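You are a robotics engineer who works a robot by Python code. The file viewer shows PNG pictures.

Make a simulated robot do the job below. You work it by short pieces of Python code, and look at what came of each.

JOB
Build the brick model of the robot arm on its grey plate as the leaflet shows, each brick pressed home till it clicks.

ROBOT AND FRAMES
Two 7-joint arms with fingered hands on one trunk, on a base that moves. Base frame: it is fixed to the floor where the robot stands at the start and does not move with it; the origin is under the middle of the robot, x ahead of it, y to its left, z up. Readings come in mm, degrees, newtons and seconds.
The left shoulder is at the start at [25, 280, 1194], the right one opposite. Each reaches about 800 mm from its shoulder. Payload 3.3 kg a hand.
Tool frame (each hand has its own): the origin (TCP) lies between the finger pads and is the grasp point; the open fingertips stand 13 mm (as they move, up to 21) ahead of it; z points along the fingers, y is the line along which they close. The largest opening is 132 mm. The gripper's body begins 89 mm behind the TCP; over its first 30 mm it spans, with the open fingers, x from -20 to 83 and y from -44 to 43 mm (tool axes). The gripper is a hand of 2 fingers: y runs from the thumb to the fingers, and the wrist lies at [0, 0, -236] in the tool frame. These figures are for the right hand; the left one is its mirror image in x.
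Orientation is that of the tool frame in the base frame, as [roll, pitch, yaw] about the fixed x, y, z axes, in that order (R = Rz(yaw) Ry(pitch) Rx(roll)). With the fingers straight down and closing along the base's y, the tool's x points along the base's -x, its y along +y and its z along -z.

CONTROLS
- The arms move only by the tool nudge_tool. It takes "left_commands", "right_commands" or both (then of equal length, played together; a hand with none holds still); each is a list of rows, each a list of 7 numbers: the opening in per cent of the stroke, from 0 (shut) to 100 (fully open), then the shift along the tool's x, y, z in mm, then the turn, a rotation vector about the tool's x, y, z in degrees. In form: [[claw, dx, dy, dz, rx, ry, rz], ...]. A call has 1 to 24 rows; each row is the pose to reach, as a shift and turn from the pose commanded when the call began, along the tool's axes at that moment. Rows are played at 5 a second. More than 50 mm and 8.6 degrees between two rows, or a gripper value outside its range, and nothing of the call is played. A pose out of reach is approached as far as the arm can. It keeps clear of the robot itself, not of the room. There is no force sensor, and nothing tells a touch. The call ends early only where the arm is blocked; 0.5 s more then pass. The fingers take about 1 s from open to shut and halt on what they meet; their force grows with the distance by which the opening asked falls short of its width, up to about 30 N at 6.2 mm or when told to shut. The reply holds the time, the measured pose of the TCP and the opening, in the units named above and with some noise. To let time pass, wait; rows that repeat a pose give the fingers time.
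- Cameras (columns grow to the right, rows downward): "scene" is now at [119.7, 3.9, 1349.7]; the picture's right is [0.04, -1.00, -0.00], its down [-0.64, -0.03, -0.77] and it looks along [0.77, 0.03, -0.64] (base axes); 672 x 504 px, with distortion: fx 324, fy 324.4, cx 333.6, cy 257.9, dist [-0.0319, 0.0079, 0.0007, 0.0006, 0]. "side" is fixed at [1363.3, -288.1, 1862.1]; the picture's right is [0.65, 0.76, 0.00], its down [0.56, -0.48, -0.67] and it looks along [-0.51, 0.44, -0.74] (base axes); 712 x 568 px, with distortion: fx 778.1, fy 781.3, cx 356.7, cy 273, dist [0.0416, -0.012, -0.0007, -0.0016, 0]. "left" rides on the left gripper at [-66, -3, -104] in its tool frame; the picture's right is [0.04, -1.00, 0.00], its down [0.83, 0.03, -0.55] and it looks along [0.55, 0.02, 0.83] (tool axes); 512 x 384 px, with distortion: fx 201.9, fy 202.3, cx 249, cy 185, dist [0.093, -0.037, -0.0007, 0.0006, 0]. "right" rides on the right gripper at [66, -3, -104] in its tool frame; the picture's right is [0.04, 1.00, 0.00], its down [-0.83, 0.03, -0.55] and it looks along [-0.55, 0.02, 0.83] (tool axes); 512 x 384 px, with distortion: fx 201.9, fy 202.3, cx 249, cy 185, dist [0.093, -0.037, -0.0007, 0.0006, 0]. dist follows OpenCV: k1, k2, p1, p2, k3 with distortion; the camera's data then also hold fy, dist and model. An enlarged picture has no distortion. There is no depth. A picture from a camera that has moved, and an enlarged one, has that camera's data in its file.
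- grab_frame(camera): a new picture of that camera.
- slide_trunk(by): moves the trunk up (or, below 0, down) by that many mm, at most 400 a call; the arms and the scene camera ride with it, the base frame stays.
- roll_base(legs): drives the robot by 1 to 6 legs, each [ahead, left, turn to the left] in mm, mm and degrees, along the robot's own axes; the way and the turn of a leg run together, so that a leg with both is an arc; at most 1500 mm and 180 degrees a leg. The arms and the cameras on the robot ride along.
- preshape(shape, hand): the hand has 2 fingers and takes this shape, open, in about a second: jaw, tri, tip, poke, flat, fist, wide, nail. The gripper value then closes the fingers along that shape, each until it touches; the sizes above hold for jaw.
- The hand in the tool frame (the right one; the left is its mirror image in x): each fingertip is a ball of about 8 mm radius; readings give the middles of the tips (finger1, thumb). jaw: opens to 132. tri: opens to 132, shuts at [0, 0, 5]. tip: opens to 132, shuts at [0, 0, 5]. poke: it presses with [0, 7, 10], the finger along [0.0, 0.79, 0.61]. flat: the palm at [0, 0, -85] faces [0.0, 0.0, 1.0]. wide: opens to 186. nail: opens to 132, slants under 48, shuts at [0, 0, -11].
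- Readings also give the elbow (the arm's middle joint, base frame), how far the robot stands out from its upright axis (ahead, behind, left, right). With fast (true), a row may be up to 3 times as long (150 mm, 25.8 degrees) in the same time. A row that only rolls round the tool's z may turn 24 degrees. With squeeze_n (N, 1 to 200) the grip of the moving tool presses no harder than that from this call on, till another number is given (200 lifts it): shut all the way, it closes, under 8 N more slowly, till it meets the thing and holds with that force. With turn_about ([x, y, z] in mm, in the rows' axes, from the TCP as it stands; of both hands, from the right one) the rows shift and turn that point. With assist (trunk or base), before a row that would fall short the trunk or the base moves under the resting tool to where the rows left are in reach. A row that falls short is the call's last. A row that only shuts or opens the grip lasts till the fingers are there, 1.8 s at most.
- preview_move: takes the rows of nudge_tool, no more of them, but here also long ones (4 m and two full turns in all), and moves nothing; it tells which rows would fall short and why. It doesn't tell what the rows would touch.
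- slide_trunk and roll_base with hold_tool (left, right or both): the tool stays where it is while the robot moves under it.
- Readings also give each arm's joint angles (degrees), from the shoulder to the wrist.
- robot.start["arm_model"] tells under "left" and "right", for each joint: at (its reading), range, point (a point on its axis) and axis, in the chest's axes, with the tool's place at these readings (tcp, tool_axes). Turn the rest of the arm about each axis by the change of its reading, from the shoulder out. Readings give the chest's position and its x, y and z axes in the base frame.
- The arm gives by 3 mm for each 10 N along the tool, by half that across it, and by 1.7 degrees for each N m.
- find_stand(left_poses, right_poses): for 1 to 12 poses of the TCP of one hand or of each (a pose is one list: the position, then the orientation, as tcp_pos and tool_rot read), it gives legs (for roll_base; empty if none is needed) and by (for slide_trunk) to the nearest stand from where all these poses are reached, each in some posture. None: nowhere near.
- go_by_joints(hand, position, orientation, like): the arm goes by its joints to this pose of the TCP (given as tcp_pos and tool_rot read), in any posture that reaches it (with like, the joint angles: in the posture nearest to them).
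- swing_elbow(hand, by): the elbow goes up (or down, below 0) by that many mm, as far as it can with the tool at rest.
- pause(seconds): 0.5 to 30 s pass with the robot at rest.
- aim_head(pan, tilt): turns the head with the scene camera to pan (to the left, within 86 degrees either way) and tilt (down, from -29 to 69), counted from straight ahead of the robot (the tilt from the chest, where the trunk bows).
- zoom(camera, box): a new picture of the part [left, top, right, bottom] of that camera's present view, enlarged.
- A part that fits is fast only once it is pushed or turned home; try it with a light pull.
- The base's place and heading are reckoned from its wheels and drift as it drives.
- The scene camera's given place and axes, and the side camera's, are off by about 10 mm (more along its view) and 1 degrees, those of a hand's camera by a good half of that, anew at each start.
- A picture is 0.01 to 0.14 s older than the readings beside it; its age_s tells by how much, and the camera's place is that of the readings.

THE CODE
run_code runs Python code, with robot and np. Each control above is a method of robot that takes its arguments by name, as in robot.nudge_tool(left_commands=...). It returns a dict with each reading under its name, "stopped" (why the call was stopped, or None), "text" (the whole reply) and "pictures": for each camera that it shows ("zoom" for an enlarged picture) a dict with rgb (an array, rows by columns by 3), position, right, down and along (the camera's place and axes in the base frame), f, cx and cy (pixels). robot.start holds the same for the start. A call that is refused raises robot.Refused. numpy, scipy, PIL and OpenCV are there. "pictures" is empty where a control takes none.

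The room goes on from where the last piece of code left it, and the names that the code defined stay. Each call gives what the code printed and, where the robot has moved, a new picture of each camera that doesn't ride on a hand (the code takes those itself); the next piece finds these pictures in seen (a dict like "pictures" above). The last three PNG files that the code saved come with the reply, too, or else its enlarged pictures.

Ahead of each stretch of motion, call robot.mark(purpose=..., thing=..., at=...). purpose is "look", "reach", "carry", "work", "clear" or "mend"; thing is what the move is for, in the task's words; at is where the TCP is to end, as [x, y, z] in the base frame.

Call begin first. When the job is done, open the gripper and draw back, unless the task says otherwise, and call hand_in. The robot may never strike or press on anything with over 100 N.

Request:
begin()

```text
The code runs in /workdir/runs/start0.
clock: 0.0
left_tcp_pos: [377.6, 158.3, 1120.7]
left_tool_rot: [-179.9, 0.0, -180.0]
left_grip_width: 131.9
left_shape: jaw
left_fingertips: [[0.4, 73.3, 5.0], [0.5, -74.5, 4.8]]
left_joint angles: [140.8, 12.1, -112.6, 90.2, -80.8, 47.7, -107.8]
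left_elbow: [222.5, 312.8, 1406.3]
right_tcp_pos: [358.6, -194.0, 1121.8]
right_tool_rot: [180.0, 0.0, 180.0]
right_grip_width: 131.7
right_shape: jaw
right_fingertips: [[0.4, 73.5, 5.2], [0.2, -73.8, 4.8]]
right_joint angles: [141.6, 20.2, -109.9, 98.5, -83.7, 45.6, 72.4]
right_elbow: [214.3, -358.5, 1401.6]
trunk travel left (down, up): [-475.0, 286.0]
robot x, y, heading: [0.1, -0.1, -0.2]
stands out: [469.0, 280.0, 381.0, 421.0]
chest position: [11.0, 0.4, 1193.3]
chest axes: [[0.9996, 0.0, -0.0295], [0.0, 1.0, 0.0002], [0.0295, -0.0002, 0.9996]]
head pan, tilt: [2.4, 39.7]
at 0 s; pictures: scene, side
```

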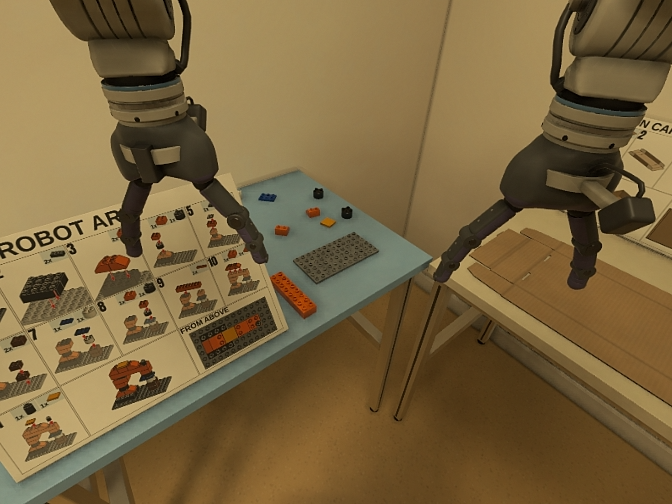

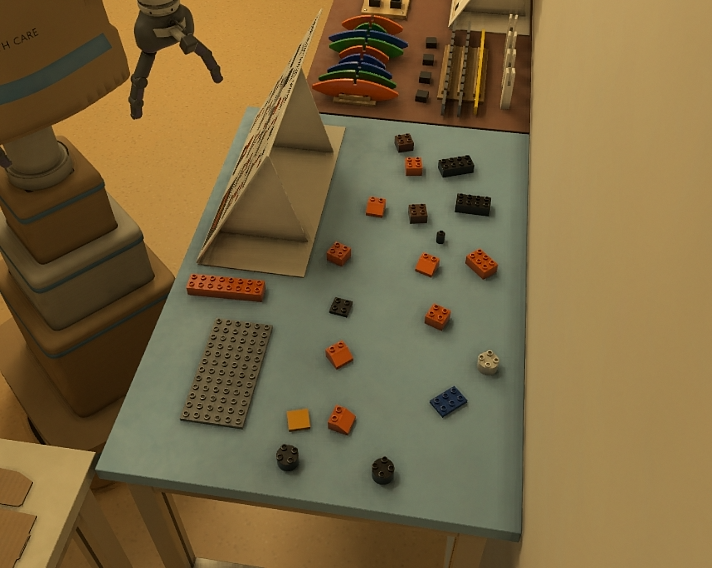

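```python
import numpy as np, cv2
from PIL import Image
print(robot.start.keys())
print(robot.start['text'] if 'text' in robot.start else '')
print(robot.start['arm_model'])
def save(p,name):
    Image.fromarray(p['rgb']).save(name)
r=robot.zoom(camera='scene',box=[0,170,300,490])
print(r['text'])
print({k:(v if k!='rgb' else v.shape) for k,v in r['pictures']['zoom'].items()})
```

```text
dict_keys(['stopped', 'text', 'clock', 'left_tcp_pos', 'left_tool_rot', 'left_grip_width', 'left_shape', 'left_fingertips', 'left_joint angles', 'left_elbow', 'right_tcp_pos', 'right_tool_rot', 'right_grip_width', 'right_shape', 'right_fingertips', 'right_joint angles', 'right_elbow', 'trunk travel left (down, up)', 'robot x, y, heading', 'stands out', 'chest position', 'chest axes', 'head pan, tilt', 'pictures', 'arm_model'])
clock: 0.0
left_tcp_pos: [377.6, 158.3, 1120.7]
left_tool_rot: [-179.9, 0.0, -180.0]
left_grip_width: 131.9
left_shape: jaw
left_fingertips: [[0.4, 73.3, 5.0], [0.5, -74.5, 4.8]]
left_joint angles: [140.8, 12.1, -112.6, 90.2, -80.8, 47.7, -107.8]
left_elbow: [222.5, 312.8, 1406.3]
right_tcp_pos: [358.6, -194.0, 1121.8]
right_tool_rot: [180.0, 0.0, 180.0]
right_grip_width: 131.7
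right_shape: jaw
right_fingertips: [[0.4, 73.5, 5.2], [0.2, -73.8, 4.8]]
right_joint angles: [141.6, 20.2, -109.9, 98.5, -83.7, 45.6, 72.4]
right_elbow: [214.3, -358.5, 1401.6]
trunk travel left (down, up): [-475.0, 286.0]
robot x, y, heading: [0.1, -0.1, -0.2]
stands out: [469.0, 280.0, 381.0, 421.0]
chest position: [11.0, 0.4, 1193.3]
chest axes: [[0.9996, 0.0, -0.0295], [0.0, 1.0, 0.0002], [0.0295, -0.0002, 0.9996]]
head pan, tilt: [2.4, 39.7]
{'left': {'at': [140.82, 12.06, -112.62, 90.2, -80.78, 47.71, -107.8], 'range': [[-66.0, 170.0], [-23.0, 147.0], [-147.0, 147.0], [2.0, 144.0], [-84.0, 84.0], [-115.0, 115.0], [-172.0, 172.0]], 'point': [[15.7, 214.4, 0.8], [15.7, 280.5, 0.8], [69.4, 298.8, 67.2], [206.7, 315.8, 219.6], [307.0, 142.8, 222.4], [358.3, 158.8, 176.4], [360.1, 158.8, 121.4]], 'axis': [[0.0, -1.0, 0.0002], [-0.7774, 0.0002, 0.629], [-0.6151, -0.2091, -0.7602], [0.667, 0.376, -0.6432], [-0.6166, -0.2059, -0.7599], [-0.3059, 0.952, -0.0098], [-0.032, 0.0, 0.9995]], 'slides': [False, False, False, False, False, False, False], 'tcp': [365.9, 158.8, -59.9], 'tool_axes': [[-0.9995, -0.0003, -0.032], [-0.0003, 1.0, 0.0], [0.032, 0.0, -0.9995]]}, 'right': {'at': [141.6, 20.21, -109.92, 98.48, -83.69, 45.62, 72.41], 'range': [[-66.0, 170.0], [-23.0, 147.0], [-147.0, 147.0], [2.0, 144.0], [-84.0, 84.0], [-115.0, 115.0], [-172.0, 172.0]], 'point': [[15.7, -213.9, 0.9], [15.7, -279.9, 0.9], [66.4, -310.1, 65.4], [198.0, -355.5, 217.0], [291.0, -178.6, 225.0], [340.8, -193.9, 177.0], [342.6, -193.9, 122.1]], 'axis': [[0.0, -1.0, 0.0002], [0.7859, -0.0001, -0.6184], [0.5803, -0.3452, 0.7376], [-0.6661, 0.3199, 0.6738], [0.6431, -0.2113, 0.7361], [0.3023, 0.9532, 0.0095], [0.0325, -0.0004, -0.9995]], 'slides': [False, False, False, False, False, False, False], 'tcp':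 [348.5, -194.0, -59.2], 'tool_axes': [[-0.9995, 0.0002, -0.0325], [0.0002, 1.0, -0.0004], [0.0325, -0.0004, -0.9995]]}}
1.53 times; it has an f, cx and cy of its own
{'position': array([ 119.7,    3.9, 1349.7]), 'right': array([ 4.270e-02, -9.991e-01, -4.000e-04]), 'down': array([-0.6407, -0.0271, -0.7673]), 'along': array([ 0.7666,  0.033 , -0.6413]), 'f': 497.0, 'cx': 547.7, 'cy': 138.9, 'age_s': 0.099, 'rgb': (506, 672, 3)}
at 0 s; pictures: 002_zoom.png
```

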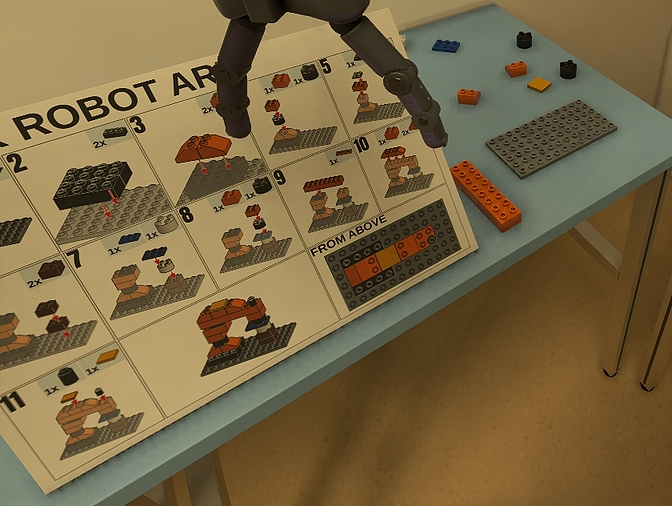

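```python
robot.mark(purpose="look",thing="leaflet",at=[377.6,158.3,1120.7])
r=robot.aim_head(pan=38,tilt=42)
print(r['text'])
```

```text
clock: 1.4
left_tcp_pos: [377.5, 158.6, 1120.7]
left_tool_rot: [-179.9, 0.0, -180.0]
left_grip_width: 131.9
left_shape: jaw
left_fingertips: [[0.4, 73.3, 5.0], [0.5, -74.5, 4.8]]
left_joint angles: [140.8, 12.1, -112.7, 90.2, -80.8, 47.8, -107.9]
left_elbow: [222.7, 314.1, 1407.9]
right_tcp_pos: [359.1, -194.3, 1121.6]
right_tool_rot: [180.0, -0.1, 180.0]
right_grip_width: 131.7
right_shape: jaw
right_fingertips: [[0.4, 73.5, 5.2], [0.2, -73.8, 4.8]]
right_joint angles: [141.6, 20.2, -110.0, 98.3, -83.7, 45.7, 72.2]
right_elbow: [214.3, -358.5, 1401.6]
trunk travel left (down, up): [-475.0, 286.0]
robot x, y, heading: [0.1, -0.1, -0.2]
stands out: [469.0, 280.0, 381.0, 421.0]
chest position: [11.0, 0.5, 1193.3]
chest axes: [[0.9996, 0.0, -0.0295], [0.0, 1.0, 0.0002], [0.0295, -0.0002, 0.9996]]
head pan, tilt: [38.1, 42.0]
at 1 s; pictures: scene, side
```

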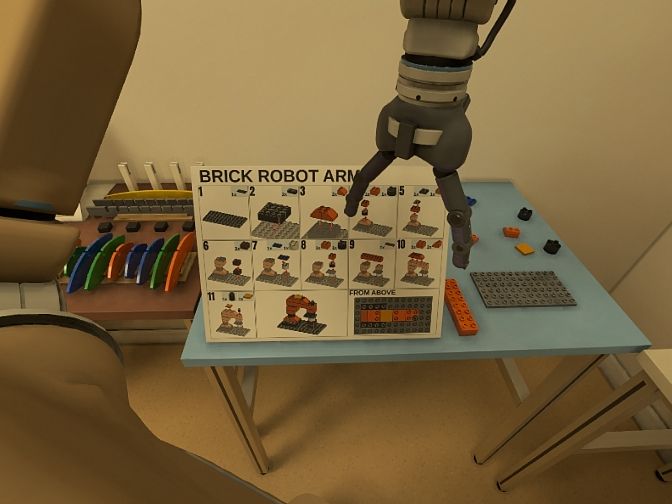

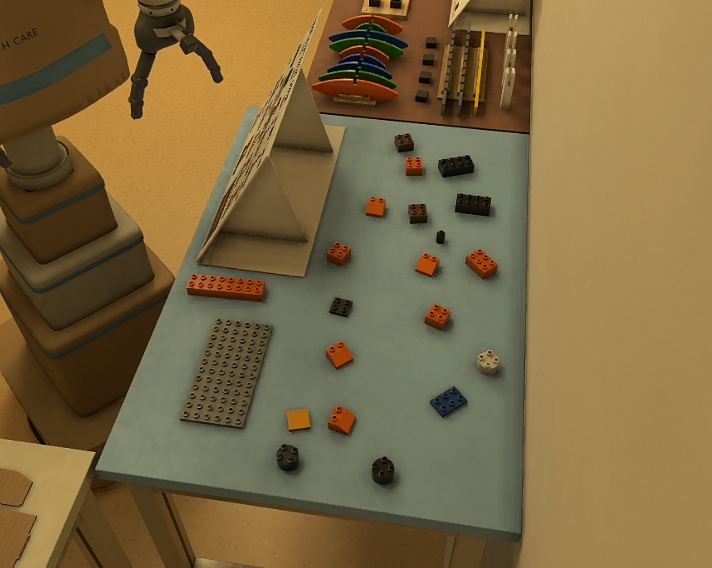

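```python
import os
os.makedirs('z',exist_ok=True)
Z={}
def zm(cam,box,name=None):
    r=robot.zoom(camera=cam,box=list(box))
    p=r['pictures']['zoom']
    if name:
        Z[name]=p
        Image.fromarray(p['rgb']).save('z/'+name+'.png')
    return p
p=zm('scene',[194,176,306,246],'l12')
p=zm('scene',[290,176,402,246],'l34')
p=zm('scene',[340,176,452,246],'l45')
print(p['rgb'].shape,p['f'])
```

```text
(506, 672, 3) 1932.5
at 1 s; pictures: l12.png, l34.png, l45.png
```

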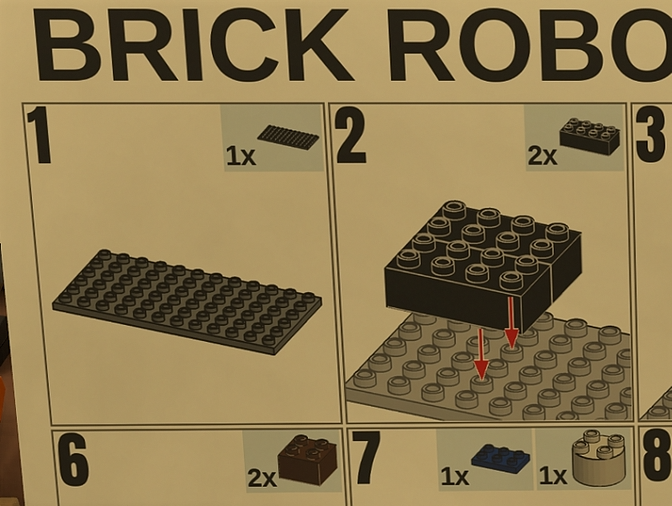

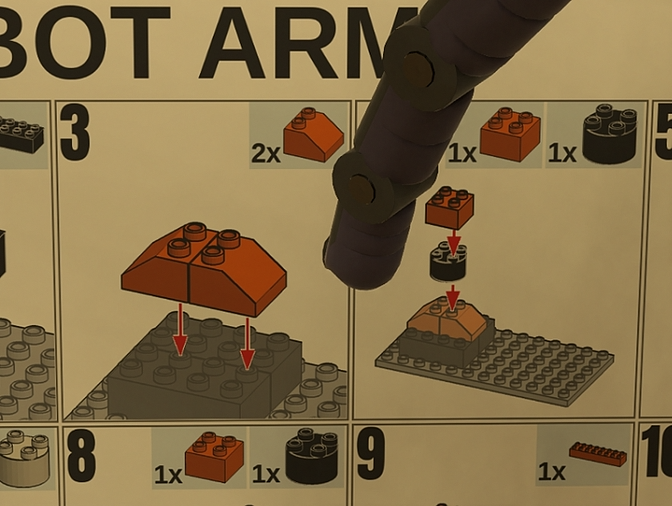

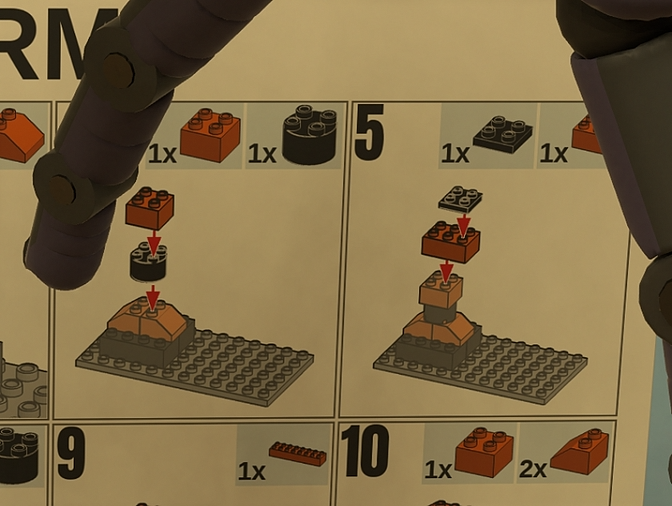

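```python
p=zm('scene',[196,230,306,300],'l67')
p=zm('scene',[294,230,402,300],'l89')
p=zm('scene',[338,230,448,300],'l910')
```

```text
at 1 s; pictures: l67.png, l89.png, l910.png
```

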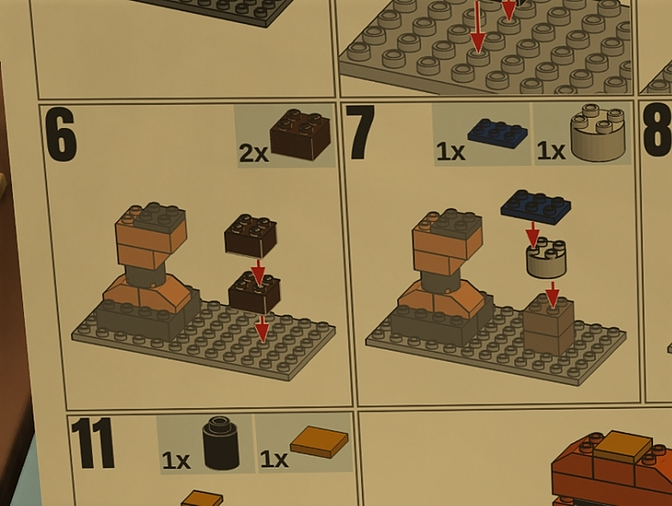

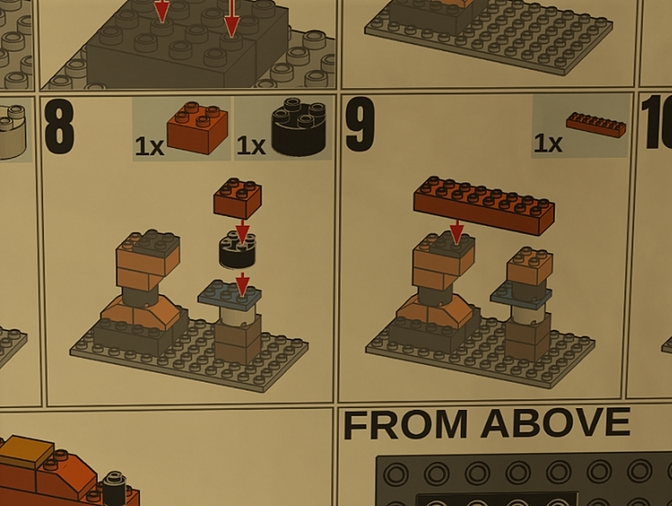

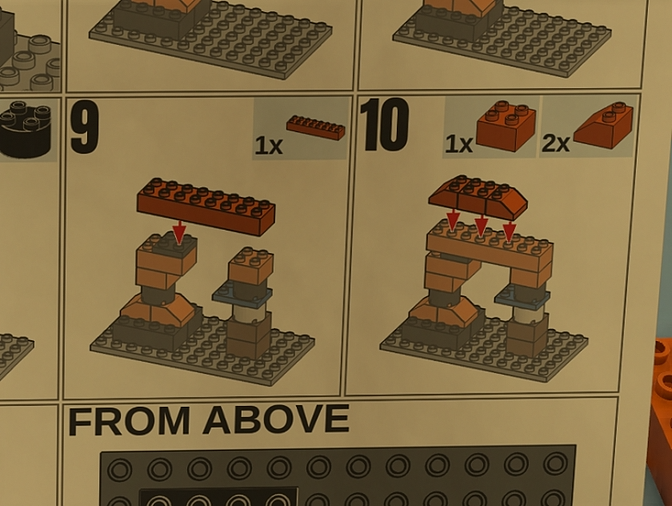

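```python
p=zm('scene',[196,278,296,348],'l11')
p=zm('scene',[252,278,352,348],'lfin')
p=zm('scene',[342,278,442,348],'labove')
```

```text
at 1 s; pictures: l11.png, lfin.png, labove.png
```

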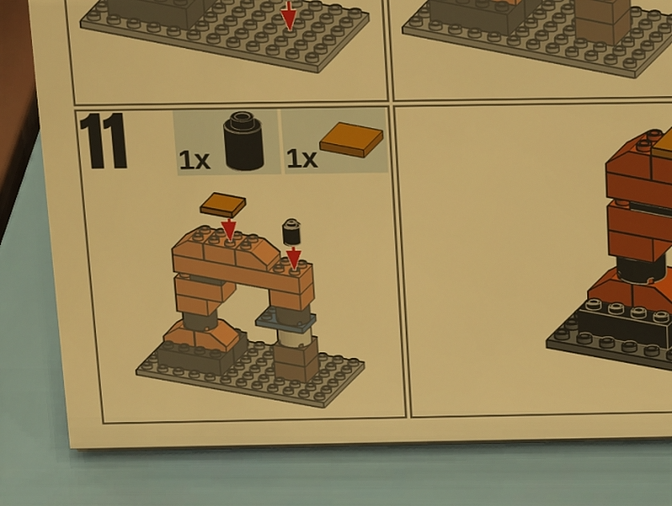

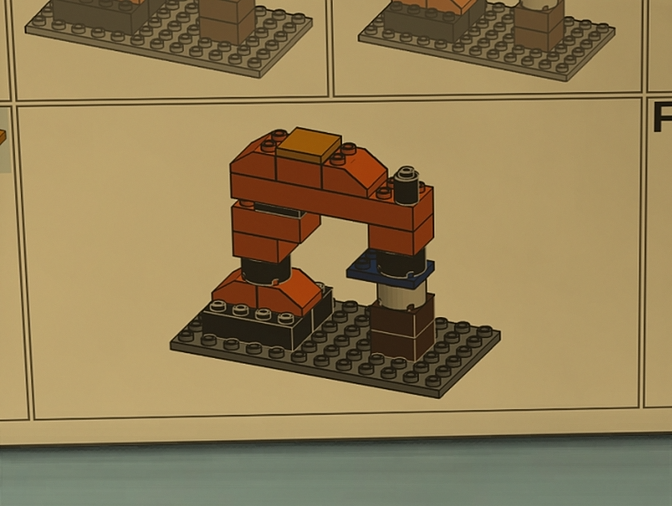

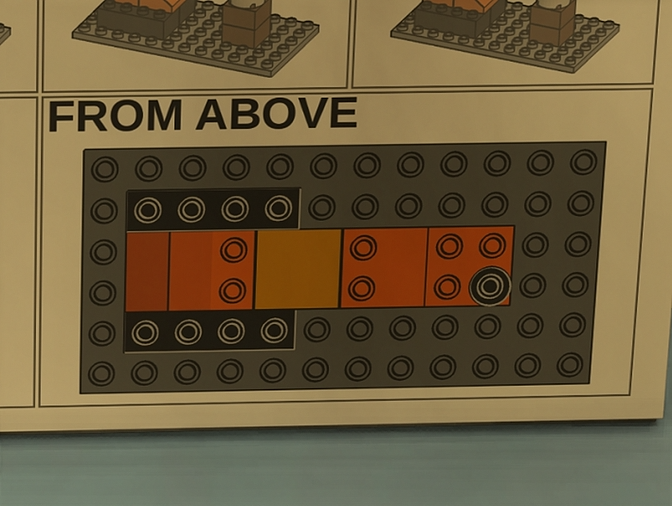

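```python
p=zm('side',[340,120,520,290],'s1')
p=zm('side',[310,230,510,390],'s2')
p=zm('side',[260,340,510,500],'s3')
```

```text
at 1 s; pictures: s1.png, s2.png, s3.png
```

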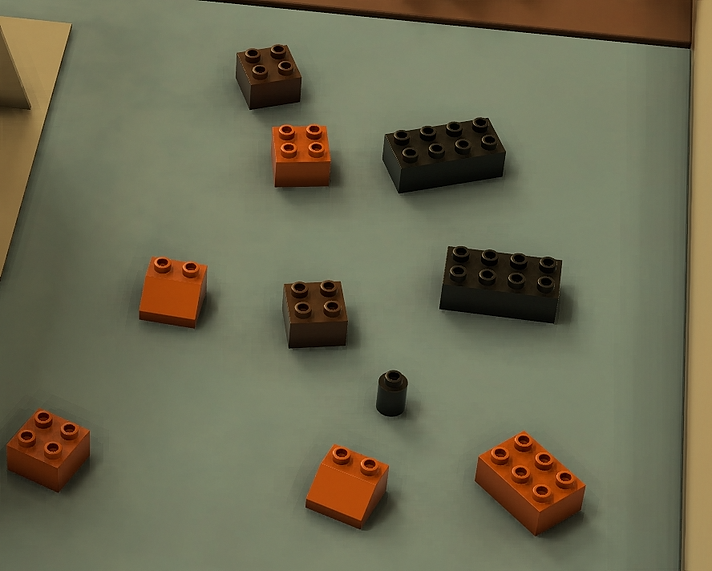

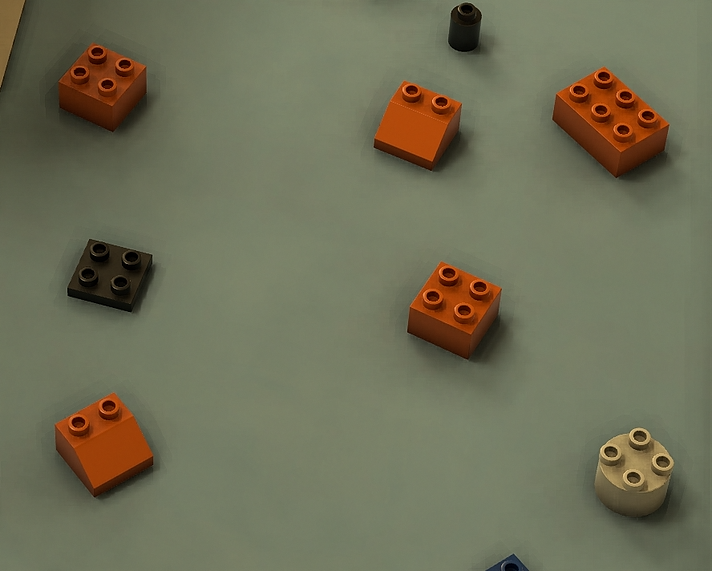

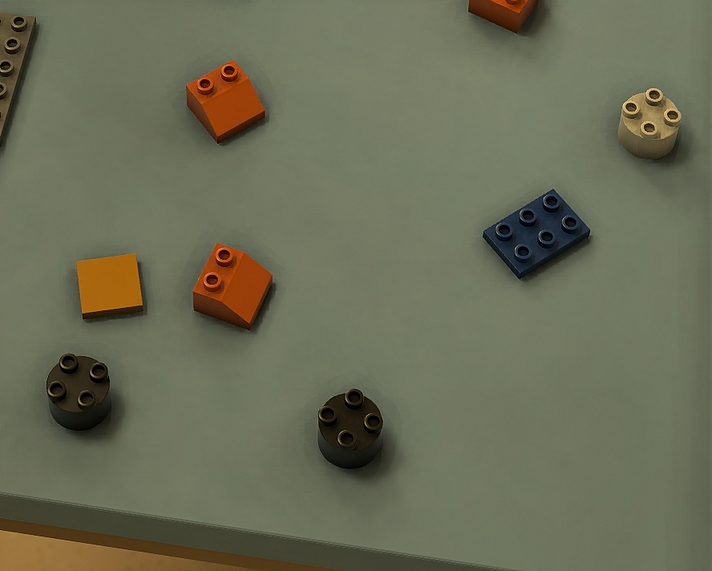

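```python
p=zm('side',[160,300,300,440],'splate')
p=zm('scene',[462,245,588,335],'cplate')
p=zm('scene',[462,190,588,280],'cbr')
for k in ['splate','cplate','cbr']:
    print({a:b for a,b in Z[k].items() if a!='rgb'})
print({a:b for a,b in robot.start['pictures']['side'].items() if a!='rgb'})
```

```text
{'position': array([1363.3, -288.1, 1862.1]), 'right': array([0.6515, 0.7586, 0.    ]), 'down': array([ 0.563 , -0.4835, -0.6703]), 'along': array([-0.5085,  0.4367, -0.7421]), 'f': 3190.2, 'cx': 873.5, 'cy': -110.0, 'age_s': 0.101}
{'position': array([  97.7,   58.2, 1345.9]), 'right': array([ 0.6164, -0.7874, -0.0024]), 'down': array([-0.5294, -0.4122, -0.7415]), 'along': array([ 0.5829,  0.4583, -0.6709]), 'f': 1677.9, 'cx': -667.7, 'cy': 84.7, 'age_s': 0.102}
{'position': array([  97.7,   58.2, 1345.9]), 'right': array([ 0.6164, -0.7874, -0.0024]), 'down': array([-0.5294, -0.4122, -0.7415]), 'along': array([ 0.5829,  0.4583, -0.6709]), 'f': 1676.9, 'cx': -667.2, 'cy': 374.0, 'age_s': 0.102}
{'position': array([1363.3, -288.1, 1862.1]), 'right': array([0.6515, 0.7586, 0.    ]), 'down': array([ 0.563 , -0.4835, -0.6703]), 'along': array([-0.5085,  0.4367, -0.7421]), 'f': 778.1, 'cx': 356.7, 'cy': 273.0, 'fy': 781.3, 'dist': array([ 0.0416, -0.012 , -0.0007, -0.0016,  0.    ]), 'model': 'radial', 'age_s': 0.097}
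at 1 s; pictures: splate.png, cplate.png, cbr.png
```

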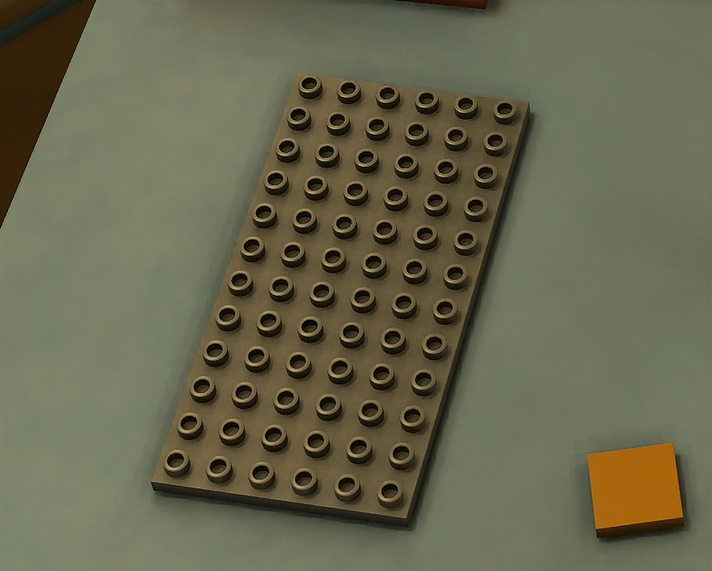

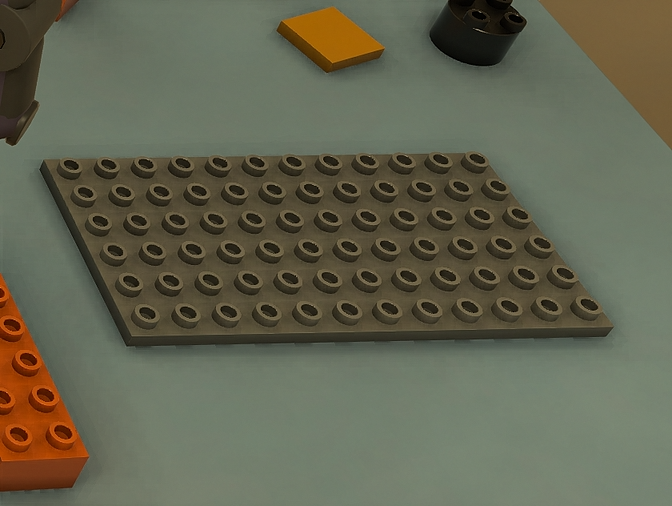

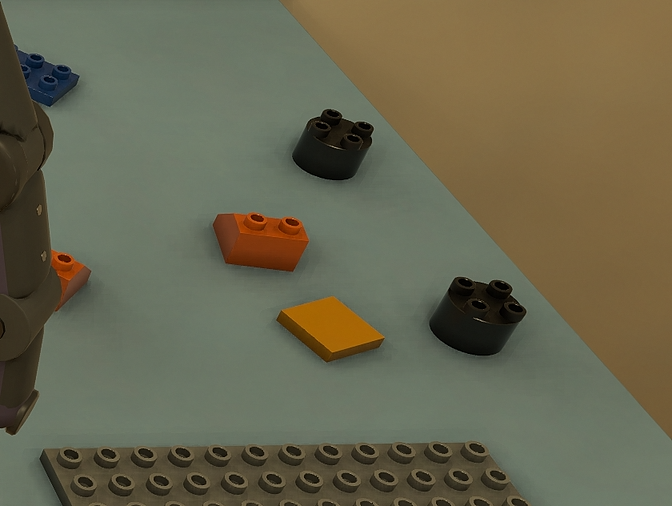

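```python
from scipy.spatial.transform import Rotation as Rot
from scipy.optimize import least_squares
np.set_printoptions(precision=2,suppress=True,linewidth=160)
def camR(p):
    M=np.array([p['right'],p['down'],p['along']],float).T
    U,_,Vt=np.linalg.svd(M); return U@Vt
def ray(p,u,v):
    fx=p['f']; fy=p.get('fy',fx)
    if 'dist' in p and p['dist'] is not None:
        K=np.array([[fx,0,p['cx']],[0,fy,p['cy']],[0,0,1]])
        q=cv2.undistortPoints(np.array([[[u,v]]],float),K,np.array(p['dist'],float))[0,0]
    else: q=[(u-p['cx'])/fx,(v-p['cy'])/fy]
    d=camR(p)@np.array([q[0],q[1],1.0]); return np.array(p['position'],float),d/np.linalg.norm(d)
def proj(p,X):
    X=np.atleast_2d(np.array(X,float)); c=(X-p['position'])@camR(p)
    fx=p['f']; fy=p.get('fy',fx)
    if 'dist' in p and p['dist'] is not None:
        K=np.array([[fx,0,p['cx']],[0,fy,p['cy']],[0,0,1]])
        return cv2.projectPoints(c,np.zeros(3),np.zeros(3),K,np.array(p['dist'],float))[0][:,0]
    return np.c_[c[:,0]/c[:,2]*fx+p['cx'],c[:,1]/c[:,2]*fy+p['cy']]
def onz(p,u,v,z):
    o,d=ray(p,u,v); return o+d*(z-o[2])/d[2]
def tri(*obs):
    A=np.zeros((3,3)); b=np.zeros(3); rs=[]
    for p,u,v in obs:
        o,d=ray(p,u,v); M=np.eye(3)-np.outer(d,d); A+=M; b+=M@o; rs.append((o,M))
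    X=np.linalg.solve(A,b); return X,[round(float(np.linalg.norm(M@(X-o))),1) for o,M in rs]
S=Z['splate'];C=Z['cplate']
P={}
for n,s,c in [('00',(310,84),(146,312)),('05',(505,109),(69,165)),('11,0',(176,460),(587,306)),('11,5',(390,491),(476,159))]:
    P[n]=tri((S,*s),(C,*c)); print(n,P[n])
print(np.linalg.norm(P['00'][0]-P['11,0'][0])/11,np.linalg.norm(P['05'][0]-P['11,5'][0])/11,np.linalg.norm(P['00'][0]-P['05'][0])/5)
d=P['11,0'][0]-P['00'][0]; print(np.degrees(np.arctan2(d[1],d[0])))
side=seen['side'] if 'side' in seen else robot.start['pictures']['side']
side=robot.start['pictures']['side']
sc=robot.grab_frame(camera='scene')['pictures']['scene']
for n,s,c in [('leaf top right',(268,155),(441,166)),('leaf top left',(320,12),(191,166)),('leaf bot right',(197,260),(441,338)),('table FR',(96,470),(649,345)),('table FL',(246,108),(181,360)),('table BR',(521,535),(512,182))]:
    print(n,tri((side,*s),(sc,*c)))
```

```text
00 (array([607.54,  66.97, 858.08]), [4.4, 4.4])
05 (array([668.03, 118.66, 857.21]), [3.8, 3.8])
11,0 (array([719.7 , -66.02, 852.38]), [6.1, 6.1])
11,5 (array([781.1 , -14.51, 852.28]), [5.3, 5.3])
15.823888215170394 15.887778078627152 15.914708070283805
-49.855037101461825
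leaf top right (array([ 576.6 ,  214.41, 1108.83]), [4.3, 4.3])
leaf top left (array([ 325.14,  515.46, 1119.65]), [0.3, 0.3])
leaf bot right (array([470.4 , 110.23, 859.82]), [1.4, 1.4])
table FR (array([ 708.26, -207.18,  835.84]), [9.8, 9.8])
table FL (array([162.8 , 432.61, 860.11]), [1.9, 1.9])
table BR (array([1168.77,  175.92,  838.41]), [2.8, 2.8])
at 1 s; pictures: none, as the robot has not moved
```

```python
from scipy import ndimage as ndi
def show(img,name):
    Image.fromarray(img).save(name)
pc=np.mean([P[k][0] for k in P],axis=0); print(pc)
a=np.radians(-49.85); U=np.array([np.cos(a),np.sin(a),0]); V=np.array([-np.sin(a),np.cos(a),0])
def tab(X): 
    X=np.array(X)-pc; return np.array([X@U,X@V,X[2]+pc[2]])
for n,s,c in [('leaf top right',(268,155),(441,166)),('leaf top left',(320,12),(191,166)),('leaf bot right',(197,260),(441,338)),('table FR',(96,470),(649,345)),('table FL',(246,108),(181,360)),('table BR',(521,535),(512,182))]:
    print(n,tab(tri((side,*s),(sc,*c))[0]))
for n,s in [('leaf base back right',(304,275)),('leaf base back left',(345,127)),('wall',(528,135))]:
    print(n,tab(onz(side,*s,850)))
br={'brownA':(404,140),'or22A':(414,163),'blk24A':(456,162),'slopeA':(376,204),'brownB':(418,210),'blk24B':(473,201),'blk11':(440,234),'or22B':(339,250),'slopeB':(427,261),'or23':(481,260),'or28':(226,283),'blkpl':(341,306),'or22C':(438,313),'slopeC':(339,351),'white':(488,358),'blue':(448,400),'yellow':(298,419),'slopeD':(341,416),'roundA':(287,453),'roundB':(383,466)}
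for k,v in br.items():
    X=onz(side,*v,865); print(k,X,tab(X))
print('robot',tab([0,0,0]))
p=zm('scene',[335,90,485,275],'lh')
p=zm('side',[110,0,240,130],'lh2')
```

```text
[694.09  26.27 854.98]
leaf top right [-219.56   31.5  1108.83]
leaf top left [-611.81   33.41 1119.65]
leaf bot right [-208.41 -116.85  859.82]
table FR [ 187.58 -139.7   835.84]
table FL [-653.16 -144.1   860.11]
table BR [191.69 459.31 838.41]
leaf base back right [-211.26   72.58  850.  ]
leaf base back left [-633.63   72.68  850.  ]
wall [-667.41  452.95  850.  ]
brownA [467.1  608.69 865.  ] [-591.53  202.03  865.  ]
or22A [532.61 574.64 865.  ] [-523.27  230.15  865.  ]
blk24A [584.61 639.67 865.  ] [-539.45  311.83  865.  ]
slopeA [571.92 439.29 865.  ] [-394.47  172.92  865.  ]
brownB [635.05 487.79 865.  ] [-390.84  252.45  865.  ]
blk24B [684.8  583.16 865.  ] [-431.65  351.97  865.  ]
blk11 [706.44 474.55 865.  ] [-334.69  298.48  865.  ]
or22B [618.09 310.51 865.  ] [-266.27  125.18  865.  ]
slopeB [738.9  410.42 865.  ] [-264.74  281.94  865.  ]
or23 [798.84 483.82 865.  ] [-282.19  375.08  865.  ]
or28 [552.37 114.81 865.  ] [-159.05  -51.24  865.  ]
blkpl [718.94 230.87 865.  ] [-140.36  150.91  865.  ]
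or22C [834.71 342.74 865.  ] [-151.22  311.54  865.  ]
slopeC [787.58 169.42 865.  ] [-49.14 163.75 865.  ]
white [950.48 338.42 865.  ] [-73.28 397.24 865.  ]
blue [964.14 235.84 865.  ] [ 13.94 341.54 865.  ]
yellow [843.02  44.66 865.  ] [ 81.97 125.69 865.  ]
slopeD [880.51  95.98 865.  ] [ 66.92 187.43 865.  ]
roundA [876.82  -1.21 865.  ] [138.83 121.94 865.  ]
roundB [981.27  89.   865.  ] [137.22 259.95 865.  ]
robot [-427.46 -547.48    0.  ]
at 1 s; pictures: lh.png, lh2.png
```

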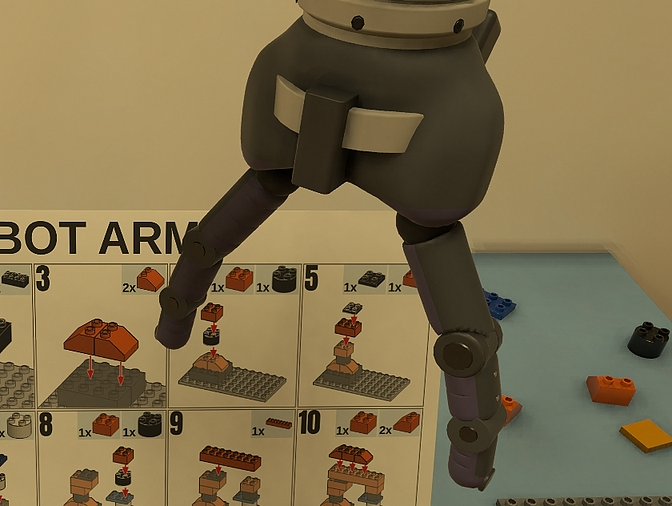

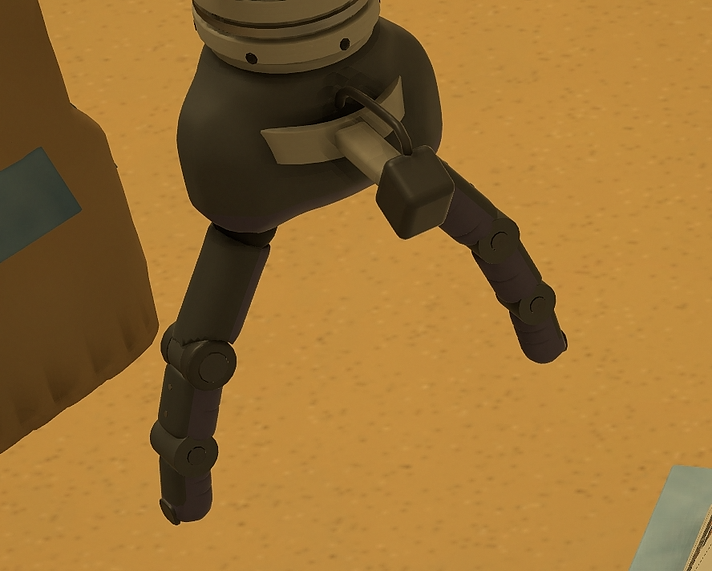

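```python
def W(u,v,z): 
    X=pc+u*U+v*V; X[2]=z; return X
def Rtool(yaw,pitch=0):
    # fingers down, closing along heading's left; pitch>0: fingers lean forward
    return Rot.from_euler('z',yaw,degrees=True)*Rot.from_euler('y',-pitch,degrees=True)*Rot.from_euler('y',180,degrees=True)
def eul(R): return [float(x) for x in R.as_euler('xyz',degrees=True)]
print(Rtool(0,30).as_matrix())
for name,(u,v) in {'plate':(0,0),'blk24B':(-431,352),'white':(-73,397),'brownA':(-591,202),'or23':(-282,375)}.items():
    for pit in (0,20,40):
        pose=list(map(float,W(u,v,860)))+eul(Rtool(40,pit))
        for h in ('left','right'):
            try:
                r=robot.find_stand(**{h+'_poses':[pose]})
                print(name,pit,h,r['text'].replace('\n',' | ')[:300])
            except Exception as e: print(name,pit,h,e)
p=zm('side',[0,0,260,480],'base')
p=zm('side',[118,70,178,125],'tip1')
p=zm('scene',[425,205,495,275],'tip2')
```

```text
[[-0.87  0.    0.5 ]
 [ 0.    1.    0.  ]
 [-0.5   0.   -0.87]]
plate 0 left legs: [[300.0, -75.0, 0.0]] | by: 0.0
plate 0 right legs: [[225.0, 75.0, 0.0], [0.0, 0.0, 15.0]] | by: 0.0
plate 20 left legs: [[225.0, -150.0, 0.0]] | by: 0.0
plate 20 right legs: [[225.0, 75.0, 0.0]] | by: 0.0
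plate 40 left legs: [[150.0, -150.0, 0.0]] | by: -100.0
plate 40 right legs: [[150.0, 75.0, 0.0]] | by: 0.0
blk24B 0 left legs: [[225.0, 75.0, 0.0], [0.0, 0.0, -15.0]] | by: 0.0
blk24B 0 right legs: [[225.0, 75.0, 0.0], [0.0, 0.0, 90.0]] | by: 0.0
blk24B 20 left legs: [[225.0, 75.0, 0.0]] | by: 0.0
blk24B 20 right legs: [[225.0, 75.0, 0.0], [0.0, 0.0, 90.0]] | by: 0.0
blk24B 40 left legs: [[150.0, 75.0, 0.0]] | by: 0.0
blk24B 40 right legs: [[0.0, 150.0, 0.0], [0.0, 0.0, 90.0]] | by: 0.0
white 0 left legs: [[375.0, -75.0, 0.0], [0.0, 0.0, -30.0]] | by: 0.0
white 0 right legs: [[375.0, 0.0, 0.0], [0.0, 0.0, 90.0]] | by: 0.0
white 20 left legs: [[375.0, -75.0, 0.0], [0.0, 0.0, -15.0]] | by: 0.0
white 20 right legs: [[225.0, 75.0, 0.0], [0.0, 0.0, 90.0]] | by: 0.0
white 40 left legs: [[375.0, -150.0, 0.0]] | by: -100.0
white 40 right legs: [[225.0, 75.0, 0.0], [0.0, 0.0, 60.0]] | by: -100.0
brownA 0 left legs: [[150.0, 0.0, 0.0]] | by: 0.0
brownA 0 right legs: [[-75.0, 600.0, 0.0], [0.0, 0.0, 30.0]] | by: -100.0
brownA 20 left legs: [[0.0, 75.0, 0.0]] | by: 0.0
brownA 20 right legs: [[-75.0, 600.0, 0.0], [0.0, 0.0, 15.0]] | by: -100.0
brownA 40 left legs: [] | by: 0.0
brownA 40 right legs: [[-75.0, 600.0, 0.0]] | by: -100.0
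or23 0 left legs: [[375.0, -75.0, 0.0], [0.0, 0.0, -15.0]] | by: 0.0
or23 0 right legs: [[225.0, 75.0, 0.0], [0.0, 0.0, 90.0]] | by: 0.0
or23 20 left legs: [[300.0, 0.0, 0.0]] | by: 0.0
or23 20 right legs: [[150.0, 75.0, 0.0], [0.0, 0.0, 90.0]] | by: -100.0
or23 40 left legs: [[225.0, 0.0, 0.0]] | by: -100.0
or23 40 right legs: [[75.0, 75.0, 0.0], [0.0, 0.0, 90.0]] | by: -100.0
at 1 s; pictures: scene, side, base.png, tip1.png, tip2.png
```

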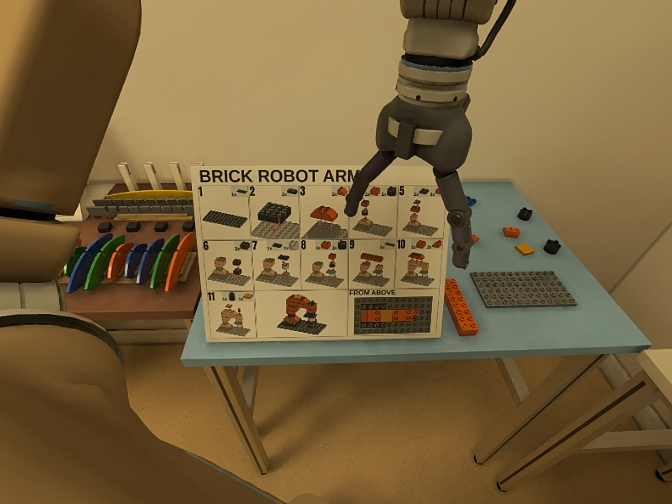

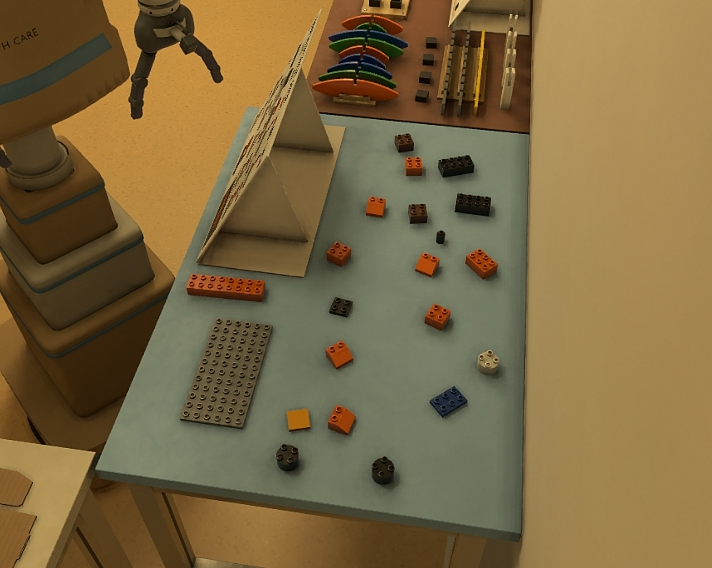

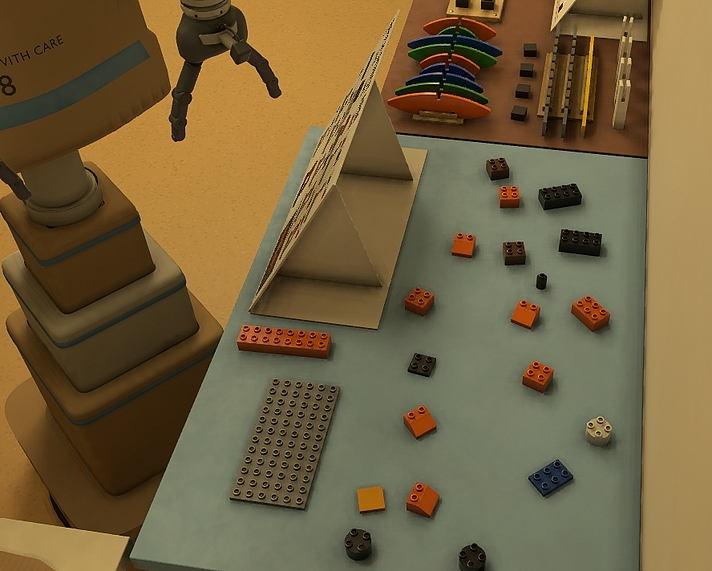

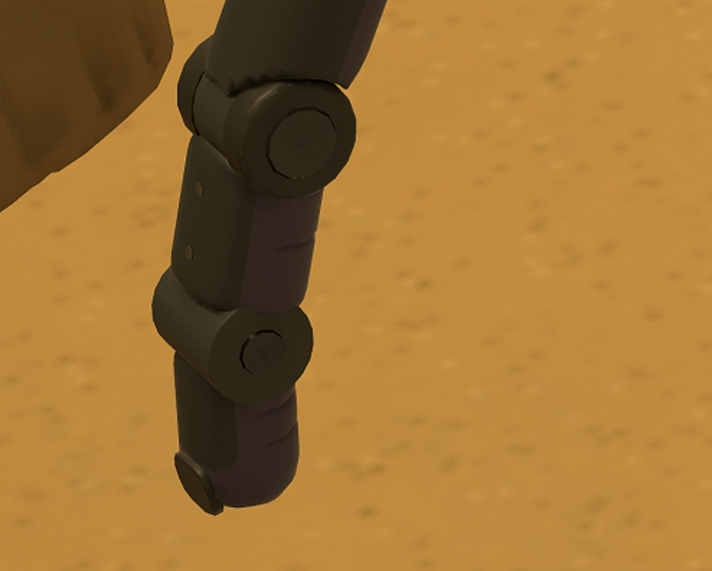

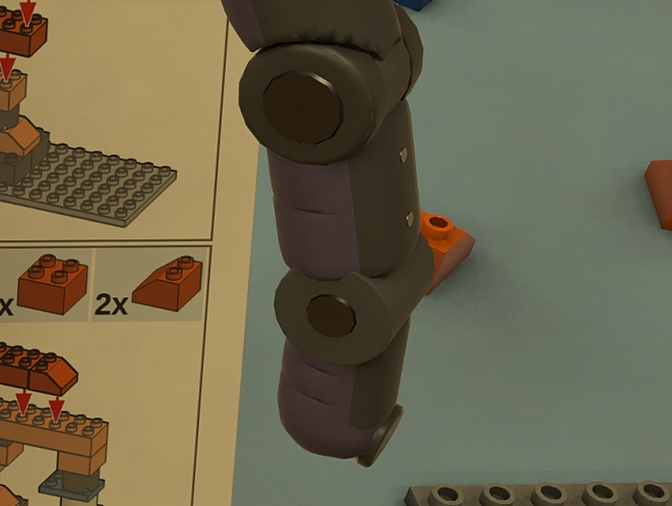

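```python
def symz(p,a,b):
    f=lambda z: onz(p,*a,z[0])[1]+onz(p,*b,z[0])[1]
    z=least_squares(f,[700.]).x[0]; return onz(p,*a,z),onz(p,*b,z)
for n,a_,b_ in [('box1',(27,210),(105,181)),('box2',(45,285),(142,237)),('box3',(58,333),(177,276))]:
    print(n,symz(side,a_,b_))
print('base corner',onz(side,85,460,200),onz(side,85,460,100))
sc0=robot.start['pictures']['scene']
X=tri((side,94,452),(sc0,424,270)); print('other table corner',X,tab(X[0]))
for q in [(424,270),(672,440),(600,390),(640,125),(672,130)]:
    print(q,tab(onz(sc0,*q,845)))
for q in [(265,472),(478,460),(502,488),(660,470)]:
    print('leg',q,tab(onz(sc,*q,0)))
poses=[list(map(float,W(u,v,862)))+eul(Rtool(yaw,0)) for u,v,yaw in [(-591,202,40),(-539,312,40),(-431,352,40),(-282,375,40),(-73,397,40),(14,341,-10),(137,260,-10),(139,122,-50),(48,0,-50),(-48,0,-50)]]
r=robot.find_stand(left_poses=poses); print(r['text'])
poses.append(list(map(float,W(-159,-51,862)))+eul(Rtool(40,0)))
r=robot.find_stand(left_poses=poses); print(r['text'])
p=zm('scene',[150,300,672,504],'floor')
```

```text
box1 (array([216.87, -70.69, 907.46]), array([235.96,  70.69, 907.46]))
box2 (array([ 250.22, -100.55,  758.32]), array([256.6 , 100.55, 758.32]))
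box3 (array([ 303.37, -123.55,  683.97]), array([325.01, 123.55, 683.97]))
base corner [ 256.4  -179.02  200.  ] [ 189.8  -172.46  100.  ]
other table corner (array([ 686.33, -194.2 ,  845.03]), [11.9, 11.9]) [ 163.51 -148.09  845.03]
(424, 270) [ 155.63 -139.11  845.  ]
(672, 440) [ 155.28 -612.51  845.  ]
(600, 390) [ 156.55 -514.55  845.  ]
(640, 125) [1866.83  -92.36  845.  ]
(672, 130) [1907.66 -213.27  845.  ]
leg (265, 472) [-647.59  -88.07    0.  ]
leg (478, 460) [134.61 -80.33   0.  ]
leg (502, 488) [ 187.67 -170.71    0.  ]
leg (660, 470) [ 789.11 -144.66    0.  ]
legs: [[375.0, -75.0, 0.0], [0.0, 0.0, -15.0]]
by: 0.0
legs: None
by: None
at 1 s; pictures: scene, side, floor.png
```

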